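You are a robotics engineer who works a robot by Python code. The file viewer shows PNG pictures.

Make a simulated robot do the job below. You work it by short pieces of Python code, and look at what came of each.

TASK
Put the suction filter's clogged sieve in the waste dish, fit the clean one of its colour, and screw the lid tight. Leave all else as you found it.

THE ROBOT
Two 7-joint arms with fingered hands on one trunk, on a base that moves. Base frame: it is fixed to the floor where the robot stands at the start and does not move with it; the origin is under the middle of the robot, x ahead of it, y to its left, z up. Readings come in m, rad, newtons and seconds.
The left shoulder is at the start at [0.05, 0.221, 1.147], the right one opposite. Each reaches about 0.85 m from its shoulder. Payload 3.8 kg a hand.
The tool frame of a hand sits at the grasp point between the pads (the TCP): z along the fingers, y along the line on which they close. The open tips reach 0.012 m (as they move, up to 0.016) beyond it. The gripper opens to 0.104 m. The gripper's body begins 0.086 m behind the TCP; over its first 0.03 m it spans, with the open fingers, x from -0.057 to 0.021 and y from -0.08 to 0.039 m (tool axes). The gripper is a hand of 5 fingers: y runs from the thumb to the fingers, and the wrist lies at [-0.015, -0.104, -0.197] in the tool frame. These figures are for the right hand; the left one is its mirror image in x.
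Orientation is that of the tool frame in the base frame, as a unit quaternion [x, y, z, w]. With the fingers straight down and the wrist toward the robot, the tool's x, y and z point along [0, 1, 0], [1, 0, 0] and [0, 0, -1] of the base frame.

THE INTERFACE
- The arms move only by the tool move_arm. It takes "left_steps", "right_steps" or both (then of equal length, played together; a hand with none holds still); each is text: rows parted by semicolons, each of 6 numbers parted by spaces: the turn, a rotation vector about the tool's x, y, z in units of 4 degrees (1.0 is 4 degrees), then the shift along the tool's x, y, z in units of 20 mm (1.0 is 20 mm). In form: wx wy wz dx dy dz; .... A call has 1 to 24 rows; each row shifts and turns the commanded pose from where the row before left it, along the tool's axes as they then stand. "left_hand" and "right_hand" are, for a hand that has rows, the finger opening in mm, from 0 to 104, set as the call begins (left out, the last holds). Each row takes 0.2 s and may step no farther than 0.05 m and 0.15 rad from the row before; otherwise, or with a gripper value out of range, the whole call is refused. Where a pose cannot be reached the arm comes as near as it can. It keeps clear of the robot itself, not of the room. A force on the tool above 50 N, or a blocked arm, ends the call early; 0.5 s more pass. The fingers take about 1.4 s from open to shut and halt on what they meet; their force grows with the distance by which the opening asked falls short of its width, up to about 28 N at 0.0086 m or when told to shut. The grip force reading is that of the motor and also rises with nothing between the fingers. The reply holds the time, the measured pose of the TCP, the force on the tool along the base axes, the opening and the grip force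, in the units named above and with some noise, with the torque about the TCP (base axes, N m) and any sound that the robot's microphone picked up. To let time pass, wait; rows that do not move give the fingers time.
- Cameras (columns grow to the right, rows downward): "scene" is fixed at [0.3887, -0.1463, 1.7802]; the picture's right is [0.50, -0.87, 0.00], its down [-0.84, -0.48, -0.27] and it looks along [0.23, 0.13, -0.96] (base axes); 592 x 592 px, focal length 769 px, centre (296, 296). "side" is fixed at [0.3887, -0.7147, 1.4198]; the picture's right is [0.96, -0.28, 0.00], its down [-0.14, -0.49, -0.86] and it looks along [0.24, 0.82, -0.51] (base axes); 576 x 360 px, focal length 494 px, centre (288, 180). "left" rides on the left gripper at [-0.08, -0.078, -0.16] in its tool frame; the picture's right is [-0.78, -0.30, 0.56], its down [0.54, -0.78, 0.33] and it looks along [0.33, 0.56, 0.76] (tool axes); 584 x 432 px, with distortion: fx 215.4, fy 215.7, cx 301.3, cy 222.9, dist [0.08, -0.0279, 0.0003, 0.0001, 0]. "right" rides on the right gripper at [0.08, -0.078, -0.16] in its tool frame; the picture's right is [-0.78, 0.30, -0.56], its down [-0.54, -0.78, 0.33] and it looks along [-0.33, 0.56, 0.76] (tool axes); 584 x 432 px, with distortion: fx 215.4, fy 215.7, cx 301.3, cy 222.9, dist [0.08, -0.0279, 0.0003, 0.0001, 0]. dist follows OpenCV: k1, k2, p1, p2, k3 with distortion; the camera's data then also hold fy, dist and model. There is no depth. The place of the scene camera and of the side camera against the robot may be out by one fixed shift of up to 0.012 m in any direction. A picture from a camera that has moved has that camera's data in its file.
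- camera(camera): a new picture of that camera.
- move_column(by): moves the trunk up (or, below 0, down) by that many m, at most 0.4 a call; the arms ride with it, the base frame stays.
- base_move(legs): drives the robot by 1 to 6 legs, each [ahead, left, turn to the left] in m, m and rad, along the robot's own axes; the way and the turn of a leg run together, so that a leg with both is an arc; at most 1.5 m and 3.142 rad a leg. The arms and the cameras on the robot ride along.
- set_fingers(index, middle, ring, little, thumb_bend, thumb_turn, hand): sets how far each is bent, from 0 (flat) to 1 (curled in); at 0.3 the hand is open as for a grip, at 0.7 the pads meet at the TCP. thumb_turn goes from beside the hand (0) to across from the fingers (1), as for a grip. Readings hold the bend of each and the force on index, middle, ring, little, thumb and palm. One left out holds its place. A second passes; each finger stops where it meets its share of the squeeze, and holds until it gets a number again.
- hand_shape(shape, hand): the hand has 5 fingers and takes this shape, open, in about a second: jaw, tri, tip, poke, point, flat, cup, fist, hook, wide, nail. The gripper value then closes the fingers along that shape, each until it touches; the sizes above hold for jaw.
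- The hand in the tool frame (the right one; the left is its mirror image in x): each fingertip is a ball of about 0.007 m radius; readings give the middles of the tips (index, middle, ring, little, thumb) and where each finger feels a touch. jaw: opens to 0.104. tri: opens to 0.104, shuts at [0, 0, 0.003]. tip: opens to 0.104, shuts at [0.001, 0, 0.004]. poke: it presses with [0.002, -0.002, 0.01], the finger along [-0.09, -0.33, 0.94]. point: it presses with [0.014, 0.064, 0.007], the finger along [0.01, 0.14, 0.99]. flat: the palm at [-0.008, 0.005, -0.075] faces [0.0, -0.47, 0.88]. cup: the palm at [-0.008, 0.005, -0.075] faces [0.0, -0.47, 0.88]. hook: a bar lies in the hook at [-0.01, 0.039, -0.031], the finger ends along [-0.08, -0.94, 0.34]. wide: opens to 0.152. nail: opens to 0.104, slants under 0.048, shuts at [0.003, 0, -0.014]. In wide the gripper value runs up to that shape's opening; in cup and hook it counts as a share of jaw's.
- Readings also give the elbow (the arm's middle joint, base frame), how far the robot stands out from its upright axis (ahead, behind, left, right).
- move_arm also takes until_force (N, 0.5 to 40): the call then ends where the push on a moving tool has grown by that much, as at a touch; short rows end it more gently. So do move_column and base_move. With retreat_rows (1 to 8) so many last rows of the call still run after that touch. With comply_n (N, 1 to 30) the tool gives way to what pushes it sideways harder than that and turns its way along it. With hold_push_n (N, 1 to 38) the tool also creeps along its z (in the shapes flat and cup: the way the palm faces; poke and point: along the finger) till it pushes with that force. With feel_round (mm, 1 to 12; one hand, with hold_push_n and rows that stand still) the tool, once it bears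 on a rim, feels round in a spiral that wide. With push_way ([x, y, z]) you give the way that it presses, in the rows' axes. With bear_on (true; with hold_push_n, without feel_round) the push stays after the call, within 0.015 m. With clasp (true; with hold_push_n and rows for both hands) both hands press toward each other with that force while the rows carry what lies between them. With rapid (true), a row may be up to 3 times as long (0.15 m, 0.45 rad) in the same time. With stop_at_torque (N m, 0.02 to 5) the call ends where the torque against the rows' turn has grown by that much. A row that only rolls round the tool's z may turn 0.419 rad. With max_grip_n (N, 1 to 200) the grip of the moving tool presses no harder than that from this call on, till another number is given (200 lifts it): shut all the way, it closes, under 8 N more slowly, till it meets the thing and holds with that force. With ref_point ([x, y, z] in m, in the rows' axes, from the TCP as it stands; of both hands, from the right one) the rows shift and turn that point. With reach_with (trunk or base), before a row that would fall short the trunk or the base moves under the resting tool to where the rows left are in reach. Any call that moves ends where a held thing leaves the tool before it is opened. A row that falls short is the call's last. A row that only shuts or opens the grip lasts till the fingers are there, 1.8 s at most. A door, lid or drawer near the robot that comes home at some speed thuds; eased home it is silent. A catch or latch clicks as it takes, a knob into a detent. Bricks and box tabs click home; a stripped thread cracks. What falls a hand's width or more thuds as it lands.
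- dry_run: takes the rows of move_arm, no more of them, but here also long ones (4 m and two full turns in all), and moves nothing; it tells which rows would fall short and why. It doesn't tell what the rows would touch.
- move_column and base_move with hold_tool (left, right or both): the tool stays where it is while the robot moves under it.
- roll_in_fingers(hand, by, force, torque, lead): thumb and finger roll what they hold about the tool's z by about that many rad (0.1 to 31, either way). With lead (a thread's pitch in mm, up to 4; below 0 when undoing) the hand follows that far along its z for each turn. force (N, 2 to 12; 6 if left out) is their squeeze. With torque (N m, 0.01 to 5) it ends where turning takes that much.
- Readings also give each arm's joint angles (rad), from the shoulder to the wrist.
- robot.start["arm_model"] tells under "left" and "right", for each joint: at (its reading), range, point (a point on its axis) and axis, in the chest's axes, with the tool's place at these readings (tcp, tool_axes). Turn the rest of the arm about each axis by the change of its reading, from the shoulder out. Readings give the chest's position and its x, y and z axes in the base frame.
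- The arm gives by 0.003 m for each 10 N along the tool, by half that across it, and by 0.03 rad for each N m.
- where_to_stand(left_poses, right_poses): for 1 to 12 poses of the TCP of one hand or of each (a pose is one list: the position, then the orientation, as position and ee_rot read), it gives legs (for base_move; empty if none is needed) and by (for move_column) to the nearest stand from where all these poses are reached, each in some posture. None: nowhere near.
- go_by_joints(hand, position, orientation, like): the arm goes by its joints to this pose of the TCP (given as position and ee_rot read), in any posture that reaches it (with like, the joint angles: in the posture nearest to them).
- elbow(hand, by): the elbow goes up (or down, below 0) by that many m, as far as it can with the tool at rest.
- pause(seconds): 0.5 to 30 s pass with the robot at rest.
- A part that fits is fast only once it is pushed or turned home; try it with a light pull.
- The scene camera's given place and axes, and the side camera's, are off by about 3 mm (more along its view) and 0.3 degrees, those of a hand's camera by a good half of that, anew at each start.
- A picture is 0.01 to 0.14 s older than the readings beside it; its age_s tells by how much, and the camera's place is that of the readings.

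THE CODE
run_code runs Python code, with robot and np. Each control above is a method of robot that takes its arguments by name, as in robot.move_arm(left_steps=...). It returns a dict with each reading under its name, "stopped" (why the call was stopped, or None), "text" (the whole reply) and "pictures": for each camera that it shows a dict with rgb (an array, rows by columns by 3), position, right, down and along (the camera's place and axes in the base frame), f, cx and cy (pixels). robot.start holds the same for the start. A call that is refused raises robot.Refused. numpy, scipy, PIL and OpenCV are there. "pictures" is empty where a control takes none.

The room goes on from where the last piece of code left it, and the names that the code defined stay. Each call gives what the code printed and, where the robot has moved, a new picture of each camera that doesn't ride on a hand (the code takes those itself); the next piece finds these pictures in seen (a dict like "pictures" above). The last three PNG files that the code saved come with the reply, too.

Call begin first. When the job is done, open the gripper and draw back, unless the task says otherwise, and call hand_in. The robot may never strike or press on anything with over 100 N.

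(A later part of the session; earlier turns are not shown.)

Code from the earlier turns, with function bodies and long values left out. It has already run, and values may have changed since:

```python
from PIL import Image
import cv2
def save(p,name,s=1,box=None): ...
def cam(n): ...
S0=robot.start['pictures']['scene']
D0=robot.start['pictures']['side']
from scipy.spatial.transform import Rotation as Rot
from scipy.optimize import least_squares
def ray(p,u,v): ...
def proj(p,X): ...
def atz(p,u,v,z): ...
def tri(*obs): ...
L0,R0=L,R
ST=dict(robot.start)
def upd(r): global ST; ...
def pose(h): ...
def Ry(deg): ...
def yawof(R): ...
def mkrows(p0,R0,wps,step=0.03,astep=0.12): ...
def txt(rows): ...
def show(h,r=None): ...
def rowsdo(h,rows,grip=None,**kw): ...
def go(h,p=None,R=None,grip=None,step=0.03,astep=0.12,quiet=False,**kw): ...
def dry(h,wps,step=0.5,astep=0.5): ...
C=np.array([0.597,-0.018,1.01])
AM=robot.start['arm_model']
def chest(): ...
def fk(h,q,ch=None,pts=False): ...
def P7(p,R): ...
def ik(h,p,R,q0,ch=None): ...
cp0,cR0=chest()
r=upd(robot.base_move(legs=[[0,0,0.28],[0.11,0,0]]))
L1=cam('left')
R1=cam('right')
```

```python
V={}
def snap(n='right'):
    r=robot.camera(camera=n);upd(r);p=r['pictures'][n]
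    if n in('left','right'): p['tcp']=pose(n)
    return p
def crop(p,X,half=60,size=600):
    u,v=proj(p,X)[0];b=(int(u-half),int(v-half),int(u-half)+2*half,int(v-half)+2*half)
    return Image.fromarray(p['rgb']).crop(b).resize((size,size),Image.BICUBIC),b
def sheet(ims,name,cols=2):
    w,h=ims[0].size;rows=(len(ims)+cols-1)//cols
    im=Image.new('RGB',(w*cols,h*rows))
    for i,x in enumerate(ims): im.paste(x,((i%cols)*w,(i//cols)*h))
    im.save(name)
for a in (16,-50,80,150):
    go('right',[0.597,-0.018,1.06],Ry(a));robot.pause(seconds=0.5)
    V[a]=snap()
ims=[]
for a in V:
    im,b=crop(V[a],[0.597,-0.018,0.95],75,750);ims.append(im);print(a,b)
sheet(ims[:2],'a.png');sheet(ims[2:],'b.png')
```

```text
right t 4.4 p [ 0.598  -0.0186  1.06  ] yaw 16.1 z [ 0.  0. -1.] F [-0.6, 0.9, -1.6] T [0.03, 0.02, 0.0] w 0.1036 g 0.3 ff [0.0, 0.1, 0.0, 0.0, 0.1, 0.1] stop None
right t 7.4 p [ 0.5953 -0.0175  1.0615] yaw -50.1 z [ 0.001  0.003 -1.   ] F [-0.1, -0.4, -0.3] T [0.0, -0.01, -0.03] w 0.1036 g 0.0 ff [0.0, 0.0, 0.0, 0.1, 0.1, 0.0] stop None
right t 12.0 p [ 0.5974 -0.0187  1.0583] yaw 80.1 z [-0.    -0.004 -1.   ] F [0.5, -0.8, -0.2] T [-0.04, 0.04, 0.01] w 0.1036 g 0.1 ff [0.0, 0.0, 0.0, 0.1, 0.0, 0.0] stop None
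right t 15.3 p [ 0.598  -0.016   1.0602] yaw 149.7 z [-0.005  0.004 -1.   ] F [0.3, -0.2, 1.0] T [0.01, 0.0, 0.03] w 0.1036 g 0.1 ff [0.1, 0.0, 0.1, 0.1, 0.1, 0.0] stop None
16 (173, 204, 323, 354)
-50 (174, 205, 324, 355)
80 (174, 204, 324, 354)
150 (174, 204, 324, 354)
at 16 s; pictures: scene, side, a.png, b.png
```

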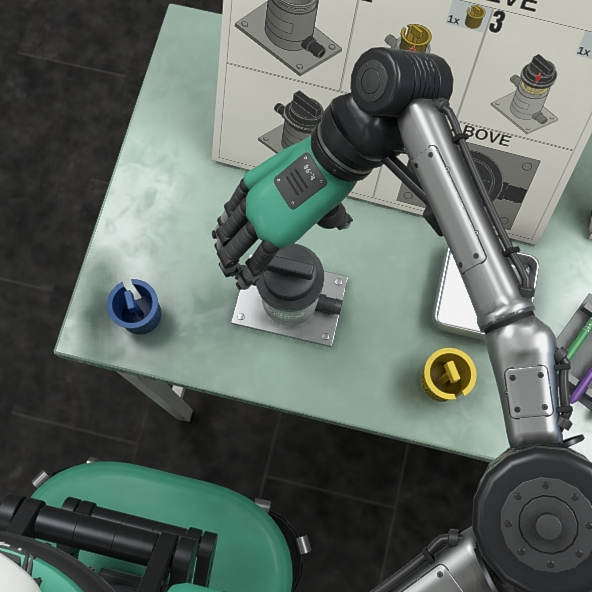

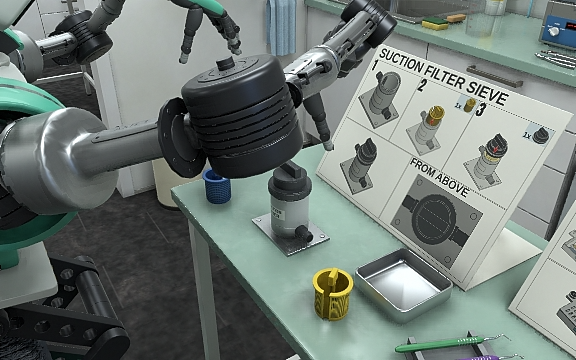

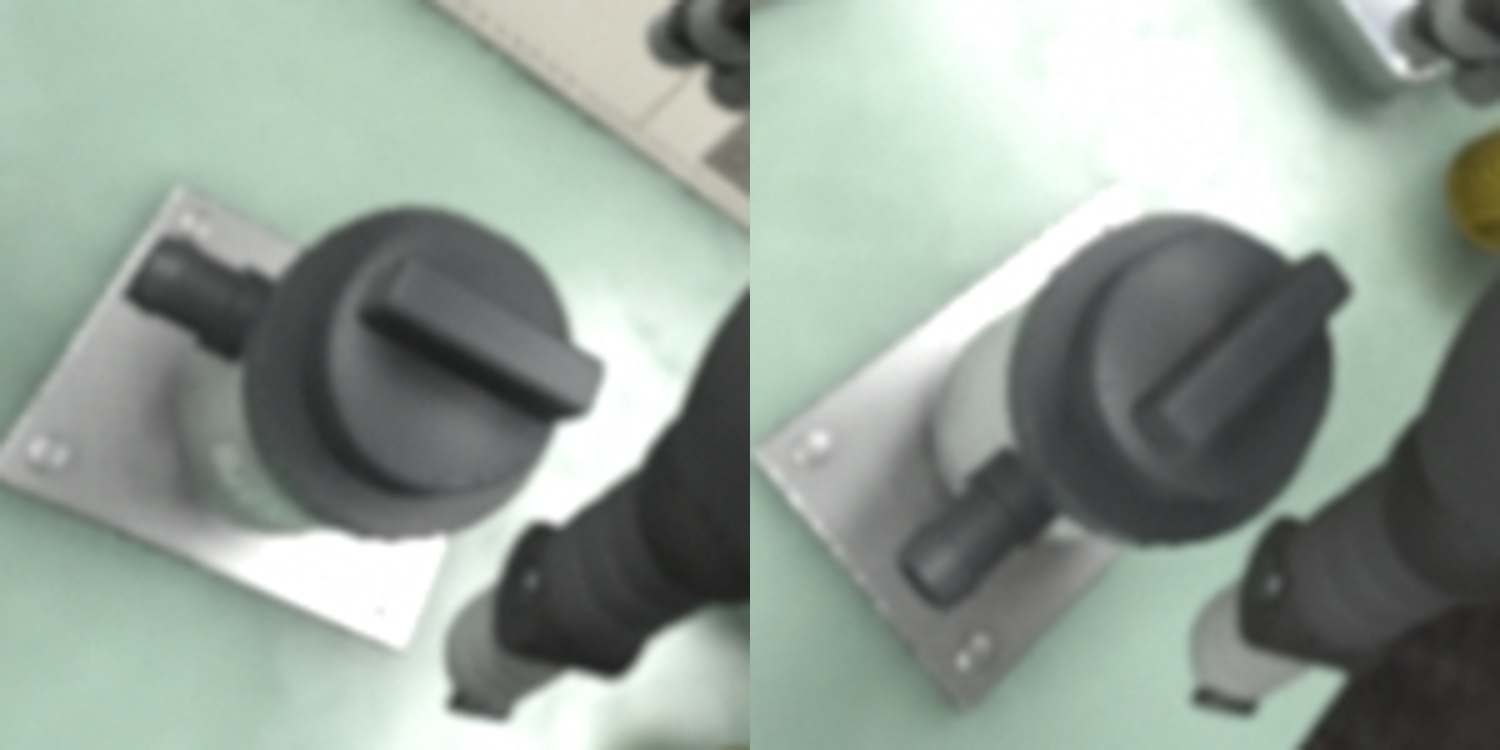

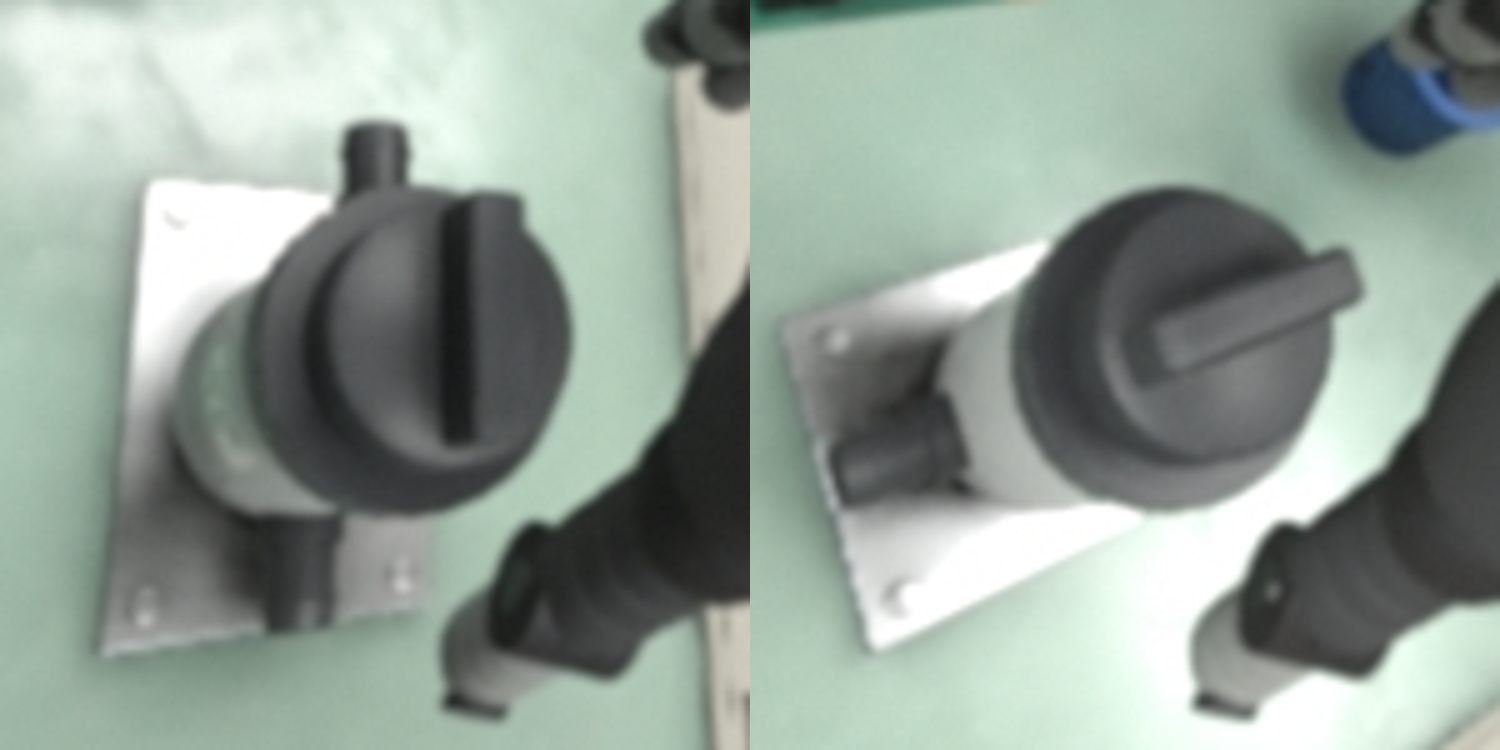

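```python
def cv(o,s,pts): return {k:(o[0]+x/s,o[1]+y/s) for k,(x,y) in pts.items()}
OBS=[('right',V[16],cv((173,204),5,dict(NR=(404,652),FL=(178,185),sNL=(46,452),sFL=(195,224),bLF=(408,257),bLN=(385,303),bRF=(604,366),bRN=(588,412)))),
('right',V[-50],cv((174,205),5,dict(FL=(5,455),NL=(213,714),FR=(368,183),sFL=(62,445),sNL=(222,653),bLF=(408,405),bLN=(445,445),bRF=(575,253),bRN=(603,292)))),
('right',V[80],cv((174,204),5,dict(NL=(147,181),NR=(101,657),FR=(428,607),sNL=(180,212),sNR=(144,607),sFR=(403,577),bLN=(473,195),bLF=(522,198)))),
('right',V[150],cv((174,204),5,dict(NR=(33,325),FR=(123,653),sNR=(88,340),sFR=(153,597),bRN=(405,320),bRF=(422,367),bLN=(593,250),bLF=(614,295)))),
('right',R0,cv((60,65),5,dict(NL=(40,476),NR=(562,643),FR=(638,440),sNL=(105,463),sNR=(533,607),sFR=(595,445),bLF=(240,33),bLN=(222,68),bRF=(510,168),bRN=(492,205)))),
('right',R1,cv((0,0),2,dict(NL=(240,581),NR=(416,649),FL=(331,472),sNL=(264,572),sNR=(410,634),sFL=(334,486)))),
('left',L0,cv((370,115),700/120,dict(NL=(275,663),NR=(627,343),FL=(55,508),sNR=(555,348),sNL=(270,618),bRF=(292,63),bRN=(330,74),bLN=(166,266),bLF=(130,243)))),
('scene',S0,cv((220,225),7,dict(NL=(80,680),NR=(783,843),FR=(897,358),FL=(210,203),sNL=(146,641),sNR=(738,780),sFR=(828,396),sFL=(246,260),bLF=(335,210),bLN=(318,280),bRF=(660,283),bRN=(644,352)))),
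('side',D0,cv((190,150),5,dict(NL=(308,347),NR=(490,525),FR=(702,440),sNL=(343,349),sFR=(661,430))))]
CAL={k:np.zeros(6) for k in ('right','left','scene','side')}
def corr(n,p,c=None):
    c=CAL[n] if c is None else c
    M=np.array([p['right'],p['down'],p['along']]).T
    M2=M@cv2.Rodrigues(c[:3])[0];q=dict(p)
    q['position']=p['position']+(M@c[3:] if n in('left','right') else c[3:]);q['right'],q['down'],q['along']=M2.T
    return q
def bundle(OBS):
    names=sorted({k for o in OBS for k in o[2]})
    X0=[tri(*[(o[1],*o[2][k]) for o in OBS if k in o[2]])[0] for k in names]
    cs=list(CAL)
    def f(x):
        c={n:x[6*i:6*i+6] for i,n in enumerate(cs)};X=dict(zip(names,x[24:].reshape(-1,3)));r=[]
        for n,p,ob in OBS:
            q=corr(n,p,c[n])
            for k,uv in ob.items(): r+=list((proj(q,X[k])[0]-uv)/0.5)
        for n in ('right','left'): r+=list(c[n][:3]/0.004)+list(c[n][3:]/0.002)
        for n in ('scene','side'): r+=list(c[n][:3]/0.005)+list(c[n][3:]/0.012)
        r+=list((c['scene'][3:]-c['side'][3:])/0.005)
        return np.array(r)
    s=least_squares(f,np.r_[np.zeros(24),np.ravel(X0)],loss='soft_l1',x_scale=0.001)
    for i,n in enumerate(cs): CAL[n]=s.x[6*i:6*i+6].copy();print(n,CAL[n])
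    X=dict(zip(names,s.x[24:].reshape(-1,3)))
    for n,p,ob in OBS:
        e=np.array([proj(corr(n,p),X[k])[0]-uv for k,uv in ob.items()]);print(n,e.mean(0),e.std(0))
    return X
X=bundle(OBS)
for k in X:print(k,X[k])
print('plate',np.mean([X[k] for k in('NL','NR','FL','FR')],0),'screws',np.mean([X['s'+k] for k in('NL','NR','FL','FR')],0),'bar',np.mean([X['b'+k] for k in('LN','RN','LF','RF')],0))
d=X['bLN']+X['bLF']-X['bRN']-X['bRF'];print(np.degrees(np.arctan2(d[1],d[0])),np.linalg.norm(d)/2)
D1=seen['side'];save(D1,'a.png',10,(245,145,335,260))
```

```text
right [-0.0006 -0.0014 -0.0017 -0.0024  0.0011 -0.0004]
left [ 0.0012  0.0009  0.002   0.      0.     -0.0017]
scene [-0.0011  0.0028 -0.0003 -0.0029  0.0057 -0.003 ]
side [-0.0017 -0.0001  0.0002 -0.0035  0.0049 -0.0049]
right [ 0.0117 -0.1373] [0.1488 0.3543]
right [-0.0587  0.1019] [0.2327 0.5639]
right [0.268  0.2068] [0.2566 0.3044]
right [-0.2048 -0.2217] [0.5512 0.3895]
right [ 0.0263 -0.0619] [0.4143 0.512 ]
right [-0.3041 -0.022 ] [0.4929 0.4302]
left [ 0.0397 -0.0403] [0.5124 0.5893]
scene [0.0068 0.0053] [0.181  0.2004]
side [-0.0086  0.006 ] [0.1949 0.1194]
FL [0.6182 0.0543 0.882 ]
FR [ 0.6536 -0.0638  0.8816]
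NL [0.5339 0.03   0.8816]
NR [ 0.5687 -0.0887  0.8819]
bLF [0.592  0.0084 1.0171]
bLN [0.5816 0.0049 1.0164]
bRF [ 0.6054 -0.0394  1.0182]
bRN [ 0.5954 -0.0423  1.0178]
sFL [0.6126 0.0429 0.8844]
sFR [ 0.6416 -0.057   0.883 ]
sNL [0.5457 0.0238 0.8824]
sNR [ 0.5742 -0.0763  0.8836]
plate [ 0.5936 -0.017   0.8818] screws [ 0.5935 -0.0166  0.8834] bar [ 0.5936 -0.0171  1.0174]
105.99934773491928 0.04939878717479144
at 16 s; pictures: a.png
```

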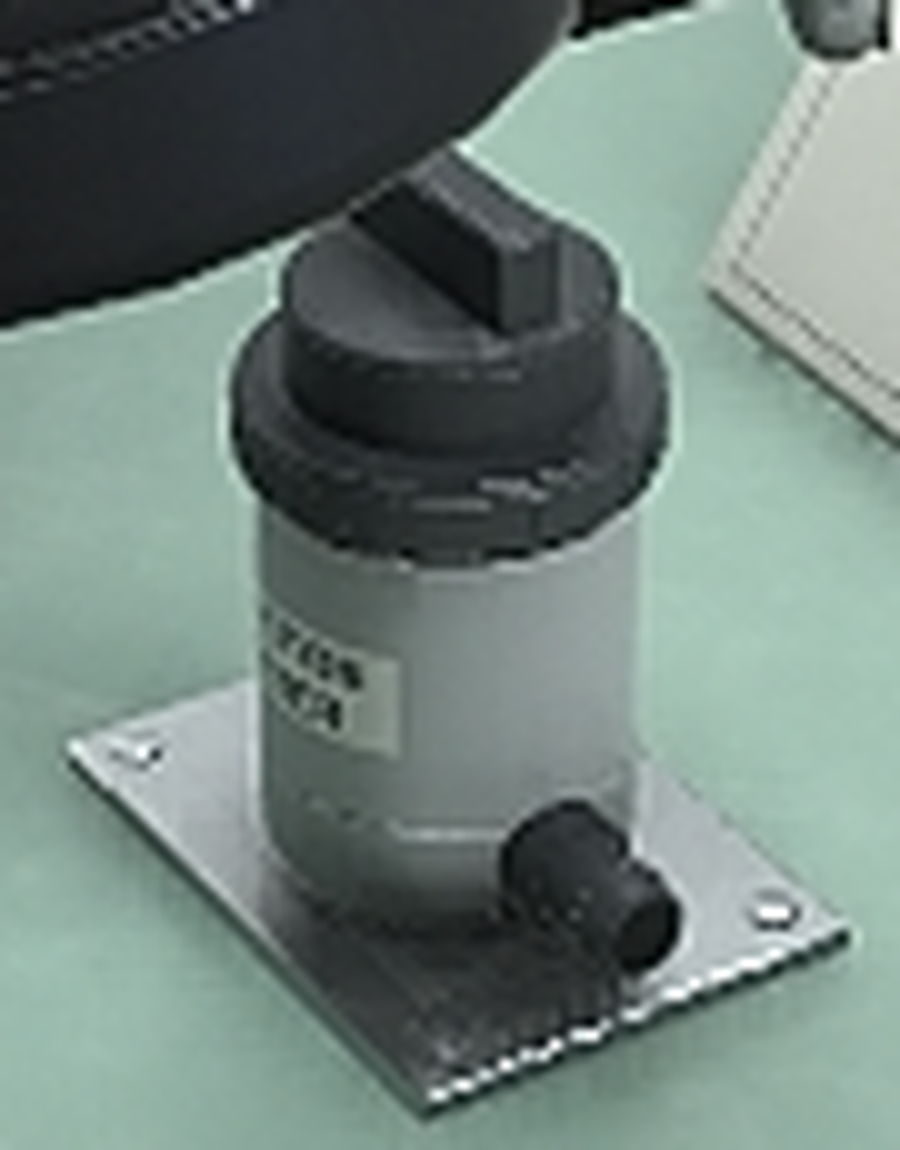

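```python
AX=np.array([0.5936,-0.0170])
def A(z,off=(0,0)): return np.r_[AX+np.array(off),z]
go('right',A(1.07),Ry(16))
def still(h,n=3,grip=None,**kw): return rowsdo(h,[np.zeros(6)]*n,grip,**kw)
for sh in ('jaw','tri','tip'):
    upd(robot.hand_shape(shape=sh,hand='right'))
    for w in (80,56,30,11):
        still('right',4,w)
        print(sh,w,ST['right_width'],ST['right_fingertips'],ST['right_bend'])
    if sh=='tri':
        save(snap(),'r.png',2);save(snap('side'),'s.png',4,(200,80,380,260))
```

```text
right t 20.1 p [ 0.5936 -0.0188  1.0717] yaw 15.9 z [ 0.006  0.001 -1.   ] F [1.0, -0.5, 0.5] T [0.0, -0.01, 0.01] w 0.1036 g 0.1 ff [0.0, 0.0, 0.0, 0.0, 0.0, 0.0] stop None
jaw 80 0.079 [[0.006, 0.0465, 0.0042], [-0.0115, 0.0471, 0.0037], [-0.027, 0.0482, -0.0002], [-0.0428, 0.0475, -0.0143], [-0.0001, -0.0485, 0.0023]] [0.4, 0.39, 0.39, 0.41, 0.4, 0.99]
jaw 56 0.0557 [[0.006, 0.0349, 0.0039], [-0.0114, 0.035, 0.0042], [-0.0261, 0.0361, 0.0003], [-0.042, 0.0375, -0.013], [0.0005, -0.0363, 0.0026]] [0.48, 0.48, 0.48, 0.49, 0.5, 1.0]
jaw 30 0.0289 [[0.0055, 0.0222, 0.0034], [-0.0109, 0.0222, 0.0035], [-0.0277, 0.0233, 0.0001], [-0.0424, 0.0249, -0.0137], [-0.0006, -0.0226, 0.0034]] [0.58, 0.58, 0.58, 0.59, 0.6, 1.0]
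jaw 11 0.0097 [[0.0068, 0.0124, 0.0043], [-0.011, 0.012, 0.0044], [-0.0269, 0.0129, 0.0], [-0.0423, 0.0149, -0.0132], [0.0004, -0.0139, 0.003]] [0.66, 0.66, 0.66, 0.66, 0.66, 1.0]
tri 80 0.081 [[0.0081, 0.0472, 0.0038], [-0.0086, 0.0475, 0.0039], [-0.025, -0.0067, -0.0546], [-0.0367, -0.0077, -0.0612], [-0.0005, -0.0484, 0.0029]] [0.39, 0.39, 0.95, 0.96, 0.39, 0.99]
tri 56 0.055 [[0.008, 0.0347, 0.0033], [-0.0084, 0.0341, 0.0041], [-0.025, -0.0067, -0.0546], [-0.036, -0.0079, -0.062], [-0.0007, -0.0359, 0.0026]] [0.48, 0.49, 0.95, 0.96, 0.49, 1.0]
tri 30 0.0275 [[0.0086, 0.0225, 0.0033], [-0.0089, 0.0213, 0.0037], [-0.025, -0.0067, -0.0546], [-0.0372, -0.0077, -0.0606], [0.0001, -0.023, 0.003]] [0.58, 0.59, 0.95, 0.96, 0.59, 1.0]
tri 11 0.0087 [[0.0096, 0.0129, 0.0031], [-0.0091, 0.0121, 0.0038], [-0.025, -0.0067, -0.0546], [-0.0358, -0.0081, -0.0618], [0.0, -0.0136, 0.0035]] [0.65, 0.66, 0.95, 0.96, 0.67, 1.0]
tip 80 0.0791 [[0.0004, 0.047, 0.0048], [-0.0089, -0.0039, -0.0465], [-0.025, -0.0067, -0.0546], [-0.0365, -0.0081, -0.0619], [0.0, -0.0481, 0.0028]] [0.39, 0.93, 0.95, 0.96, 0.39, 0.99]
tip 56 0.0551 [[-0.0005, 0.0347, 0.0035], [-0.0089, -0.0039, -0.0465], [-0.0244, -0.0085, -0.0544], [-0.0361, -0.0079, -0.0624], [0.0001, -0.0367, 0.0035]] [0.48, 0.93, 0.95, 0.96, 0.49, 1.0]
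tip 30 0.0273 [[-0.0002, 0.0209, 0.0039], [-0.0089, -0.0039, -0.0465], [-0.0251, -0.0072, -0.0551], [-0.035, -0.0082, -0.0614], [0.0006, -0.0226, 0.0028]] [0.58, 0.93, 0.95, 0.96, 0.59, 1.0]
tip 11 0.0118 [[0.0012, 0.0115, 0.0043], [-0.009, -0.0024, -0.0466], [-0.025, -0.0068, -0.0559], [-0.0367, -0.0079, -0.0623], [-0.0004, -0.0125, 0.0028]] [0.66, 0.93, 0.95, 0.96, 0.66, 1.0]
at 42 s; pictures: scene, side, r.png, s.png
```

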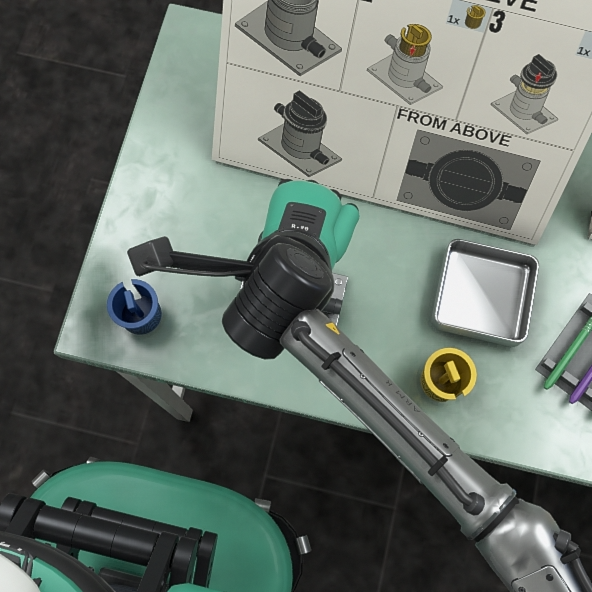

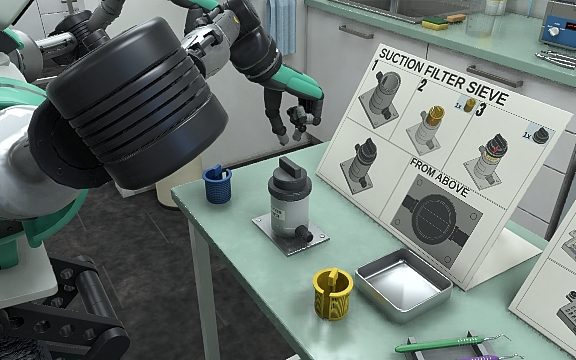

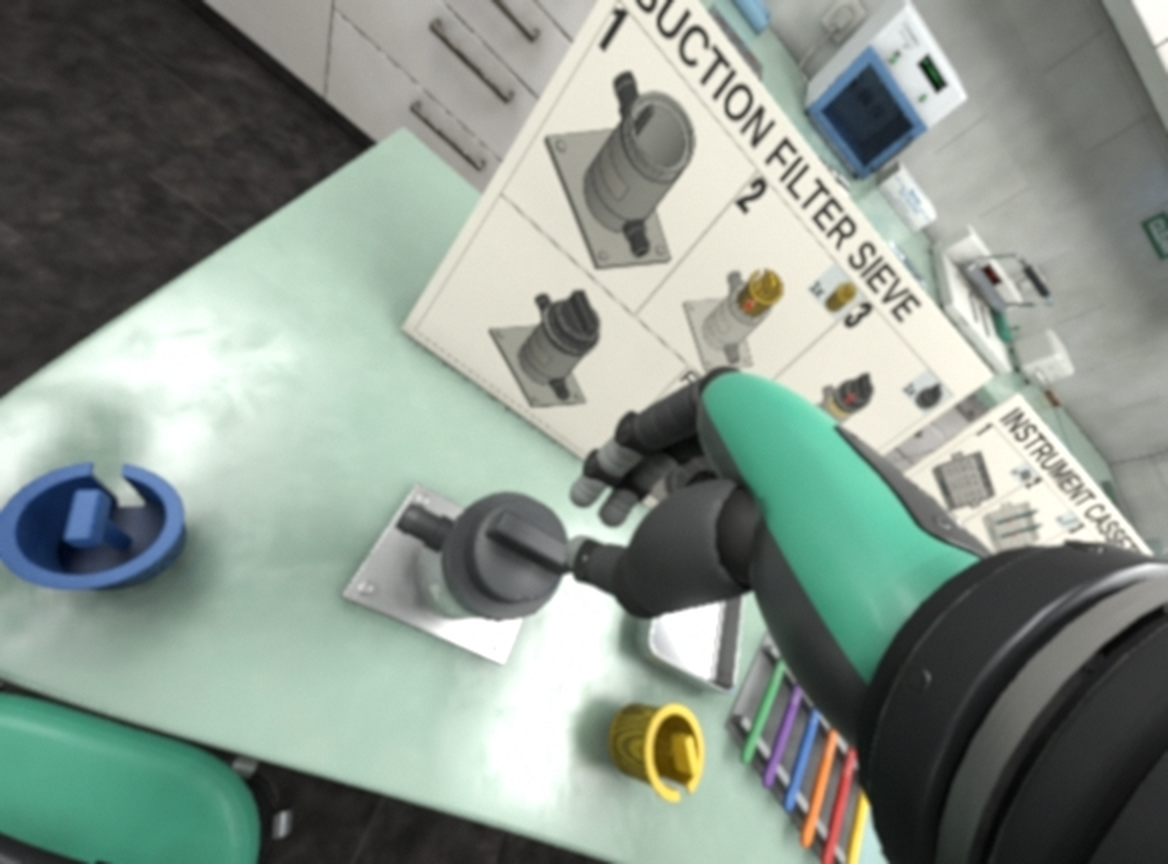

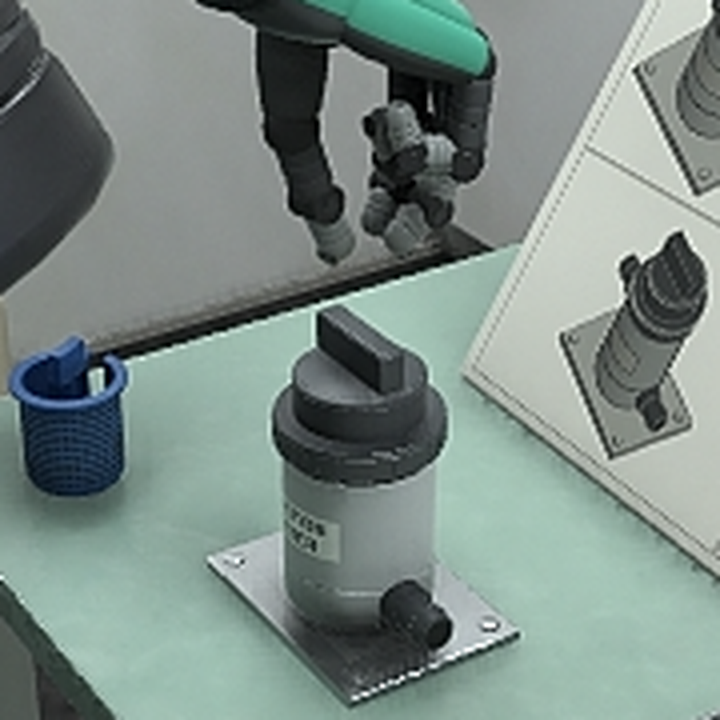

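```python
from PIL import ImageDraw
def circ(c,r,z,n=60):
    t=np.linspace(0,2*np.pi,n);return np.c_[c[0]+r*np.cos(t),c[1]+r*np.sin(t),np.full(n,z)]
def over(n,p,X,half,curves,size=600):
    q=corr(n,p);im,b=crop(q,X,half,size);d=ImageDraw.Draw(im);s=size/(2*half)
    for cu,col in zip(curves,['red','lime','cyan','magenta','orange','white','blue']*4):
        for u,v in (proj(q,cu)-b[:2])*s: d.ellipse([u-1.2,v-1.2,u+1.2,v+1.2],fill=col)
    return im
D1=snap('side')
cs=[circ(AX,.0275,1.0015),circ(AX,.0275,.9855),circ(AX,.0355,.9855),circ(AX,.0355,.973)]
sheet([over('side',D1,A(.99),30,cs),over('scene',S0,A(.99),45,cs),over('right',V[80],A(.99),45,cs),over('right',R0,A(.99),48,cs)],'a.png')
```

```text
at 42 s; pictures: a.png
```

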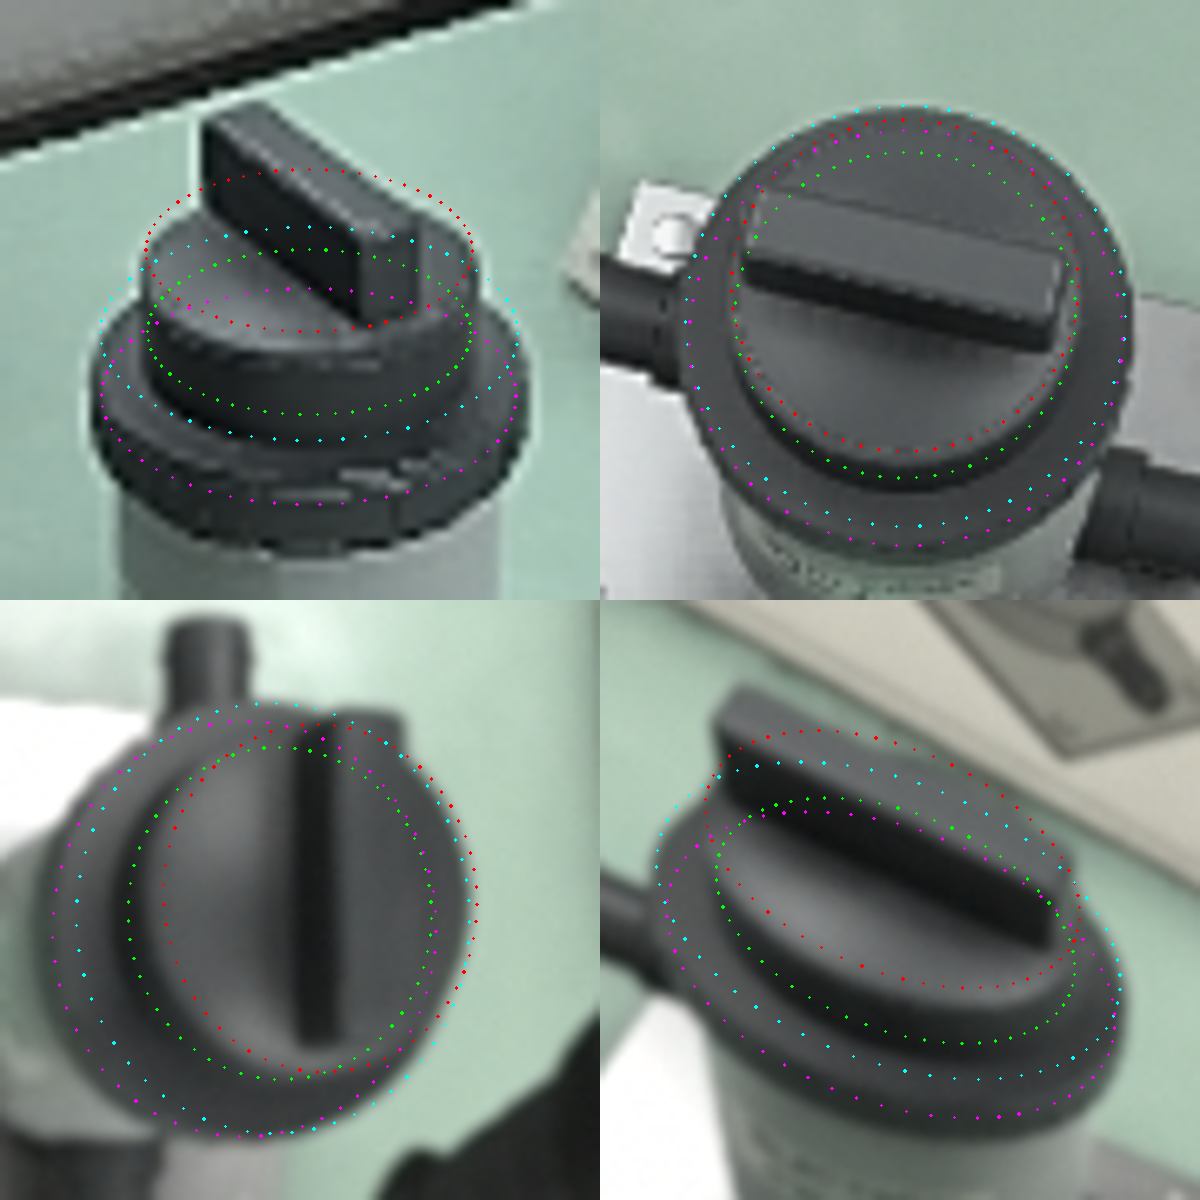

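```python
upd(robot.hand_shape(shape='tri',hand='right'))
go('right',A(1.05),Ry(-60),grip=78)
go('right',A(1.03),Ry(-60))
go('right',A(0.9935),Ry(-60),until_force=4,step=0.01)
go('right',A(0.9935),Ry(-60))
def look(X,half=(45,70,70),curves=[],name='a.png',cams=('side','right','scene')):
    global PS
    PS={n:snap(n) for n in cams}
    hs=dict(side=half[0],right=half[1],left=half[1],scene=half[2])
    sheet([over(n,PS[n],X,hs[n],curves,600) for n in cams],name,cols=2 if len(cams) in(2,4) else 3)
look(A(.99))
```

```text
right t 46.3 p [ 0.5946 -0.0162  1.0493] yaw -60.2 z [-0.002 -0.001 -1.   ] F [0.4, -0.1, -0.2] T [-0.02, -0.02, 0.02] w 0.0765 g 0.1 ff [0.0, 0.0, 0.0, 0.0, 0.0, 0.1] stop None
right t 47.1 p [ 0.5935 -0.0161  1.0296] yaw -60.1 z [-0.002 -0.001 -1.   ] F [0.9, 0.5, 0.0] T [0.02, 0.02, -0.01] w 0.0765 g 0.2 ff [0.0, 0.0, 0.0, 0.1, 0.0, 0.0] stop None
right t 48.9 p [ 0.5935 -0.0179  0.9937] yaw -60.1 z [-0.002 -0.001 -1.   ] F [0.2, -0.3, -0.5] T [0.03, 0.02, 0.04] w 0.0765 g 0.0 ff [0.1, 0.1, 0.0, 0.0, 0.1, 0.1] stop None
right t 49.4 p [ 0.5933 -0.0165  0.9939] yaw -59.7 z [ 0.005  0.005 -1.   ] F [0.2, 0.3, 1.0] T [-0.01, -0.02, 0.01] w 0.0765 g 0.3 ff [0.0, 0.0, 0.0, 0.0, 0.1, 0.0] stop None
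at 49 s; pictures: scene, side, a.png
```

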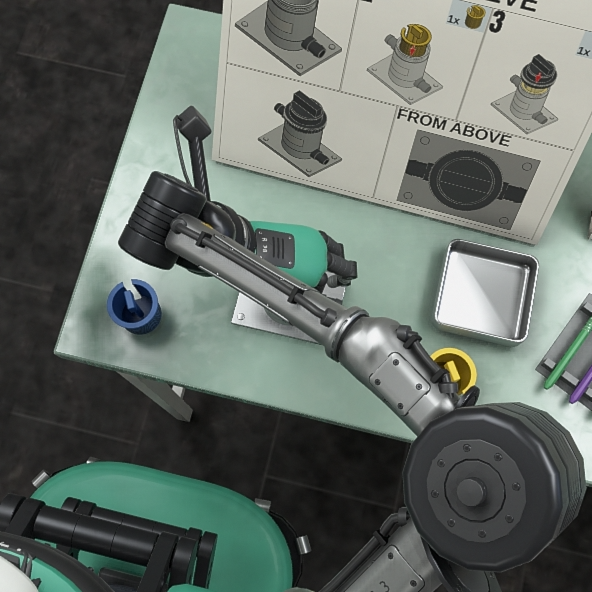

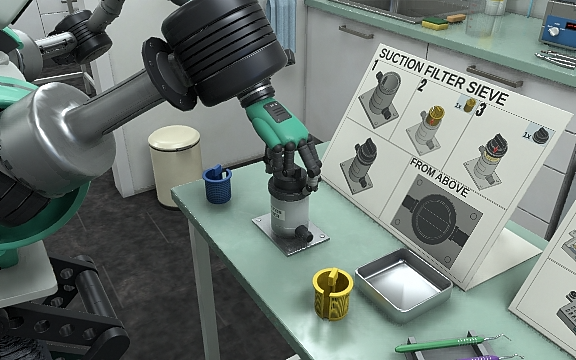

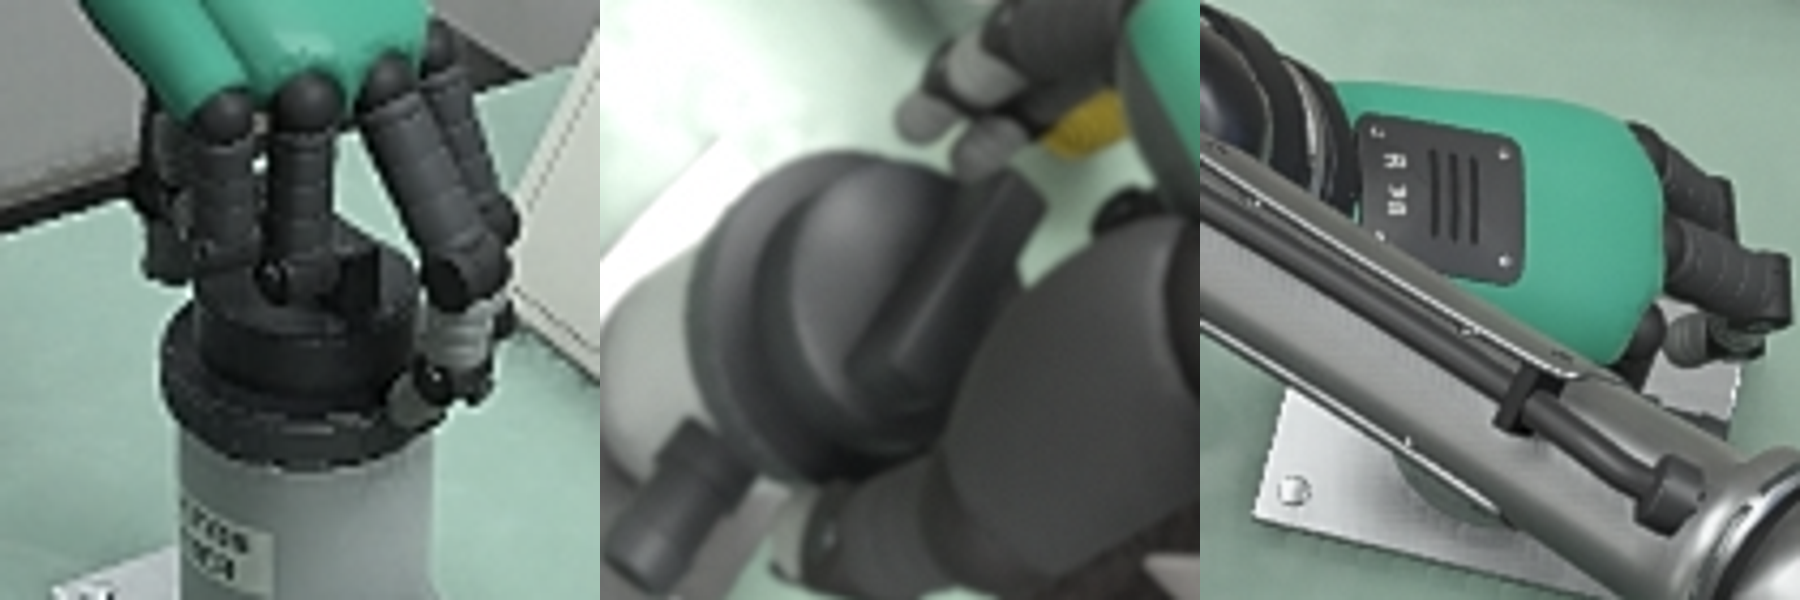

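```python
still('right',5,0)
r=upd(robot.pause(seconds=0.5));print(r['text'])
def turn(h,deg,dz=0,dxy=(0,0),n=None,hold=3,**kw):
    # deg>0: counter-clockwise from above, about the tool's z; dz, dxy in the base frame
    p0,R0=pose(h);n=n or max(1,int(np.ceil(abs(deg)/5)))
    rows=[]
    for i in range(n):
        Ri=R0*Rot.from_rotvec([0,0,-np.radians(deg)*i/n])
        rows.append(np.r_[0,0,-deg/n/4,Ri.inv().apply(np.r_[dxy,dz]/n)/0.02])
    rows+=[np.zeros(6)]*hold
    r=rowsdo(h,rows,**kw);show(h);return r
for i in range(6):
    turn('right',3)
    if abs(ST['right_wrist_torque'][2])>1.2:break
look(A(.99))
```

```text
t: 52.1
left_position: [0.5163, 0.2887, 1.1245]
left_ee_rot: [0.6, 0.8, -0.001, 0.0]
left_force: [-0.4, 0.4, -0.2]
left_mean force: [-0.33, -0.22, 0.18]
left_wrist_torque: [0.0, -0.01, -0.03]
left_width: 0.1038
left_grip_force: 0.0
left_shape: jaw
left_bend: [0.3, 0.3, 0.3, 0.3, 0.3, 0.97]
left_finger forces: [0.1, 0.0, 0.1, 0.1, 0.1, 0.0]
left_fingertips: [[-0.0062, 0.0578, 0.0031], [0.0114, 0.0591, 0.0039], [0.0282, 0.0606, 0.0001], [0.0428, 0.0571, -0.0183], [0.0007, -0.0592, 0.0019]]
left_joint angles: [1.534, 0.733, -0.813, 2.08, 1.101, -1.943, 1.028]
left_elbow: [0.2598, 0.4934, 1.129]
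right_position: [0.5938, -0.0175, 0.9939]
right_ee_rot: [0.965, 0.26, 0.005, 0.0]
right_force: [0.8, 1.0, 2.9]
right_mean force: [1.31, 1.04, 3.42]
right_wrist_torque: [-0.05, 0.0, 0.0]
right_width: 0.0473
right_grip_force: 28.1
right_shape: tri
right_bend: [0.49, 0.47, 1.0, 1.0, 0.55, 1.0]
right_finger forces: [12.8, 13.9, 0.0, 0.0, 25.5, 0.1]
right_fingertips: [[0.0077, 0.0325, 0.0041], [-0.0099, 0.0352, 0.0042], [-0.0251, -0.0054, -0.0645], [-0.0367, -0.0065, -0.0696], [-0.0002, -0.0336, 0.003]]
right_touch: [[0.0099, 0.0352, 0.0108], [-0.0069, 0.0363, 0.0118], -, -, [-0.0025, -0.0329, 0.0073]]
right_joint angles: [-0.785, 2.562, 1.002, 1.974, 1.623, -1.751, 2.525]
right_elbow: [0.461, -0.2411, 1.2904]
trunk travel left (down, up): [-0.225, 0.231]
robot x, y, heading: [0.1078, 0.03, 0.281]
stands out: [0.545, 0.39, 0.477, 0.432]
chest position: [0.1135, 0.033, 1.152]
chest axes: [[0.9507, 0.2767, -0.1401], [-0.2795, 0.9602, -0.0002], [0.1345, 0.0393, 0.9901]]
right t 53.0 p [ 0.5926 -0.016   0.993 ] yaw -57.1 z [ 0.006 -0.    -1.   ] F [0.1, -0.9, 2.5] T [0.07, 0.1, -0.26] w 0.0473 g 27.8 ff [13.0, 13.2, 0.0, 0.0, 25.2, 0.1] stop None
right t 53.9 p [ 0.5923 -0.0163  0.993 ] yaw -54.7 z [ 0.002  0.001 -1.   ] F [-1.0, -1.3, 3.3] T [-0.04, 0.11, -0.34] w 0.0473 g 28.0 ff [13.5, 13.3, 0.0, 0.1, 25.3, 0.1] stop None
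right t 54.8 p [ 0.5932 -0.0173  0.9945] yaw -51.5 z [ 0.  0. -1.] F [-0.1, 0.5, 3.6] T [0.04, 0.06, -0.35] w 0.0473 g 28.2 ff [13.5, 12.9, 0.0, 0.1, 25.4, 0.1] stop None
right t 55.7 p [ 0.5934 -0.0171  0.9945] yaw -48.5 z [ 0.001 -0.002 -1.   ] F [-0.6, -2.1, 2.7] T [-0.01, 0.09, -0.36] w 0.0473 g 27.9 ff [13.8, 13.2, 0.0, 0.0, 25.2, 0.0] stop None
right t 56.6 p [ 0.5933 -0.0171  0.9945] yaw -45.7 z [ 0.  0. -1.] F [0.6, -1.7, 3.7] T [-0.03, 0.06, -0.28] w 0.0477 g 28.5 ff [13.7, 13.7, 0.1, 0.0, 25.1, 0.1] stop None
right t 57.5 p [ 0.5934 -0.017   0.9945] yaw -42.6 z [ 0.002 -0.004 -1.   ] F [1.5, -1.8, 4.1] T [-0.01, -0.01, -0.27] w 0.0477 g 28.0 ff [13.9, 13.9, 0.0, 0.1, 24.8, 0.1] stop None
at 58 s; pictures: scene, side, a.png
```

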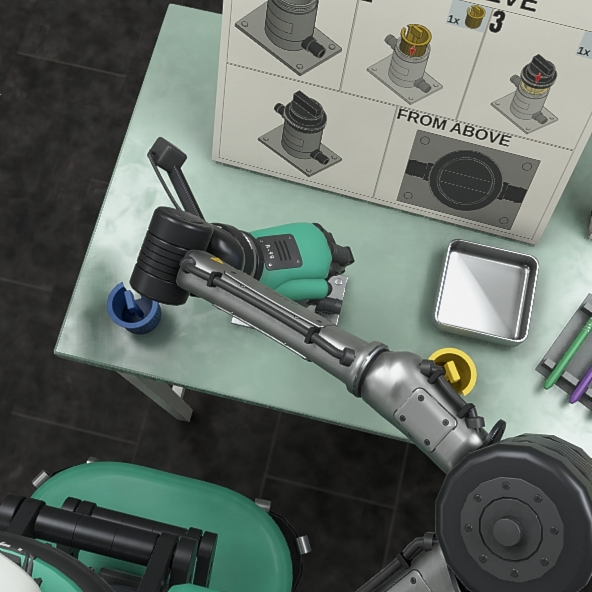

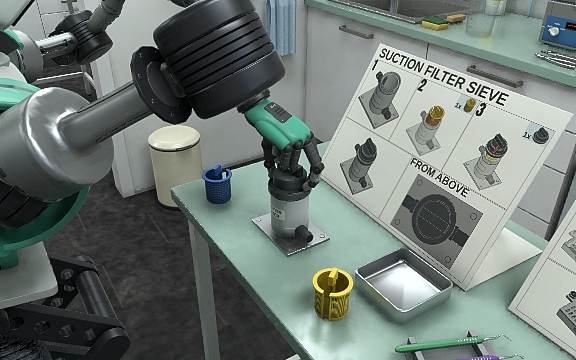

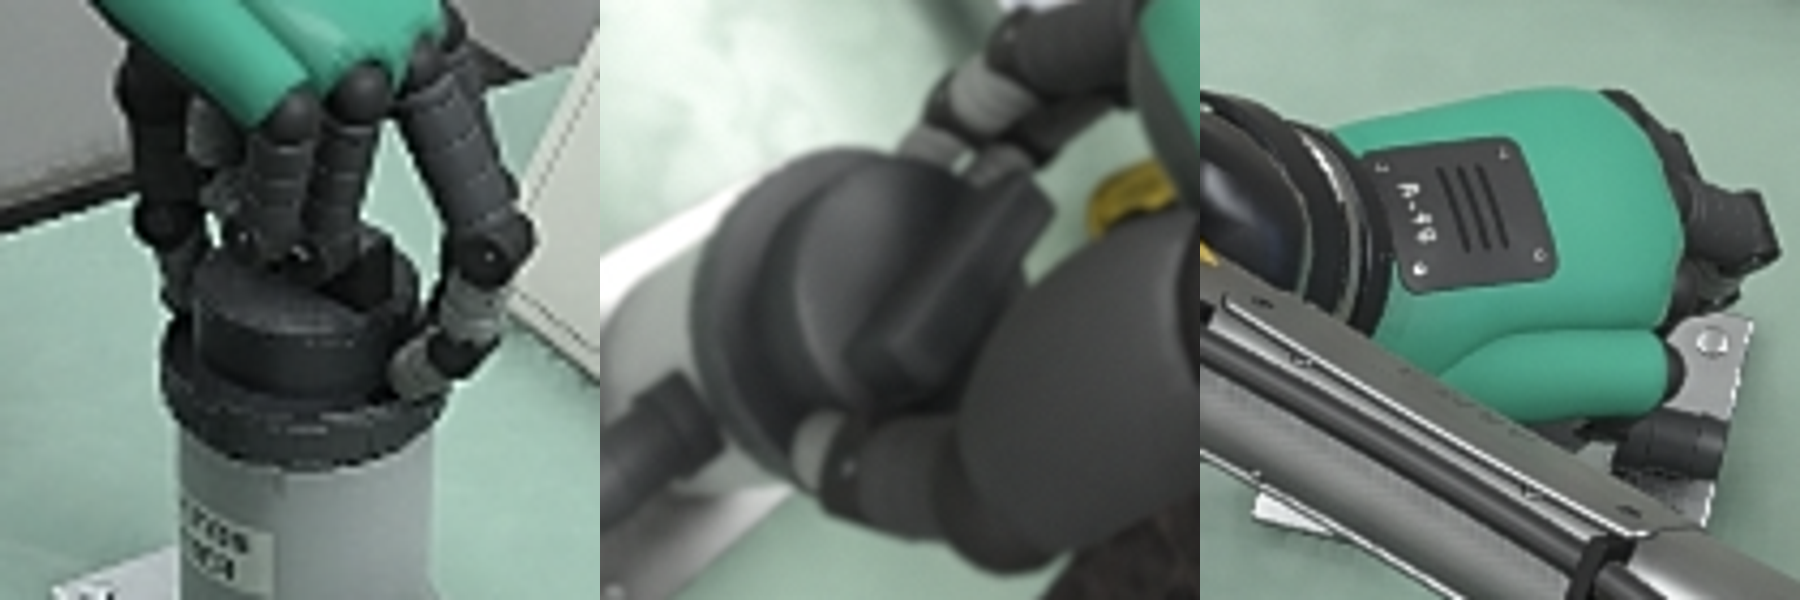

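```python
def mf(h): return np.array(ST.get(h+'_mean force',ST[h+'_force']))
LOG=[]
def screw(h,deg,pitch=0.003,fz=0,**kw):
    F=mf(h)
    dz=np.clip((F[2]-fz)*0.00025,-.0012,.0012)+pitch*deg/360
    dxy=np.clip(F[:2]*0.00012,-.0008,.0008)
    r=turn(h,deg,dz,dxy,**kw);LOG.append((yawof(pose(h)[1]),pose(h)[0][2],mf(h)[2],ST[h+'_wrist_torque'][2]));return r
for i in range(11):
    screw('right',10 if i<4 else 15)
    if ST['stopped'] or abs(ST['right_wrist_torque'][2])>0.8:break
look(A(.99))
```

```text
right t 58.6 p [ 0.594  -0.0172  0.9961] yaw -31.8 z [ 0.006 -0.003 -1.   ] F [2.4, 0.4, 0.0] T [-0.08, 0.01, -0.07] w 0.0471 g 28.4 ff [12.3, 14.6, 0.1, 0.0, 25.3, 0.0] stop None
right t 59.7 p [ 0.5941 -0.0169  0.9962] yaw -22.0 z [ 0.008 -0.004 -1.   ] F [1.9, 1.1, 1.6] T [-0.06, -0.01, -0.06] w 0.0472 g 27.9 ff [12.5, 14.9, 0.0, 0.0, 24.8, 0.0] stop None
right t 60.8 p [ 0.5939 -0.0167  0.9944] yaw -11.8 z [ 0.007 -0.002 -1.   ] F [2.2, 2.2, -1.3] T [0.0, -0.03, -0.04] w 0.0472 g 27.6 ff [12.7, 14.7, 0.0, 0.0, 24.5, 0.0] stop None
right t 61.9 p [ 0.594  -0.0169  0.9945] yaw -1.8 z [ 0.008 -0.003 -1.   ] F [0.3, 2.7, 0.0] T [-0.02, -0.03, -0.01] w 0.0472 g 27.6 ff [12.3, 14.6, 0.0, 0.0, 24.8, 0.0] stop None
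right t 63.2 p [ 0.5943 -0.0165  0.9947] yaw 13.2 z [ 0.008  0.007 -1.   ] F [-1.1, 1.2, -1.2] T [0.0, -0.1, -0.03] w 0.0467 g 28.2 ff [11.7, 14.1, 0.1, 0.1, 25.6, 0.0] stop None
right t 64.5 p [ 0.5944 -0.0163  0.9948] yaw 28.2 z [ 0.008  0.002 -1.   ] F [-2.6, -0.8, -0.3] T [-0.04, 0.01, -0.01] w 0.0464 g 28.3 ff [11.4, 12.7, 0.0, 0.0, 25.7, 0.0] stop None
right t 65.8 p [ 0.5943 -0.0143  0.9961] yaw 43.0 z [ 0.01   0.002 -1.   ] F [-0.9, -0.3, 0.3] T [0.02, -0.07, -0.02] w 0.0465 g 27.8 ff [12.0, 13.3, 0.0, 0.0, 25.3, 0.0] stop None
right t 67.3 p [ 0.5941 -0.0142  0.9962] yaw 58.2 z [ 0.01   0.006 -1.   ] F [-1.0, 0.6, 0.8] T [0.18, -0.07, -0.07] w 0.0465 g 28.2 ff [11.9, 13.2, 0.0, 0.0, 25.1, 0.0] stop None
right t 68.5 p [ 0.5941 -0.0142  0.9964] yaw 73.3 z [ 0.009  0.005 -1.   ] F [-0.4, -0.1, 0.7] T [0.13, -0.01, -0.02] w 0.0465 g 27.6 ff [12.1, 12.8, 0.1, 0.1, 25.0, 0.0] stop None
right t 69.8 p [ 0.5934 -0.016   0.9955] yaw 88.3 z [ 0.006  0.006 -1.   ] F [0.4, 1.9, 0.5] T [0.05, -0.02, -0.03] w 0.0465 g 28.8 ff [13.1, 13.1, 0.1, 0.0, 27.7, 0.1] stop None
right t 71.1 p [ 0.5933 -0.0159  0.9957] yaw 103.0 z [ 0.005  0.007 -1.   ] F [0.1, -0.7, 1.3] T [0.25, 0.05, -0.03] w 0.0465 g 27.5 ff [12.8, 12.8, 0.0, 0.1, 27.4, 0.0] stop None
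at 71 s; pictures: scene, side, a.png
```

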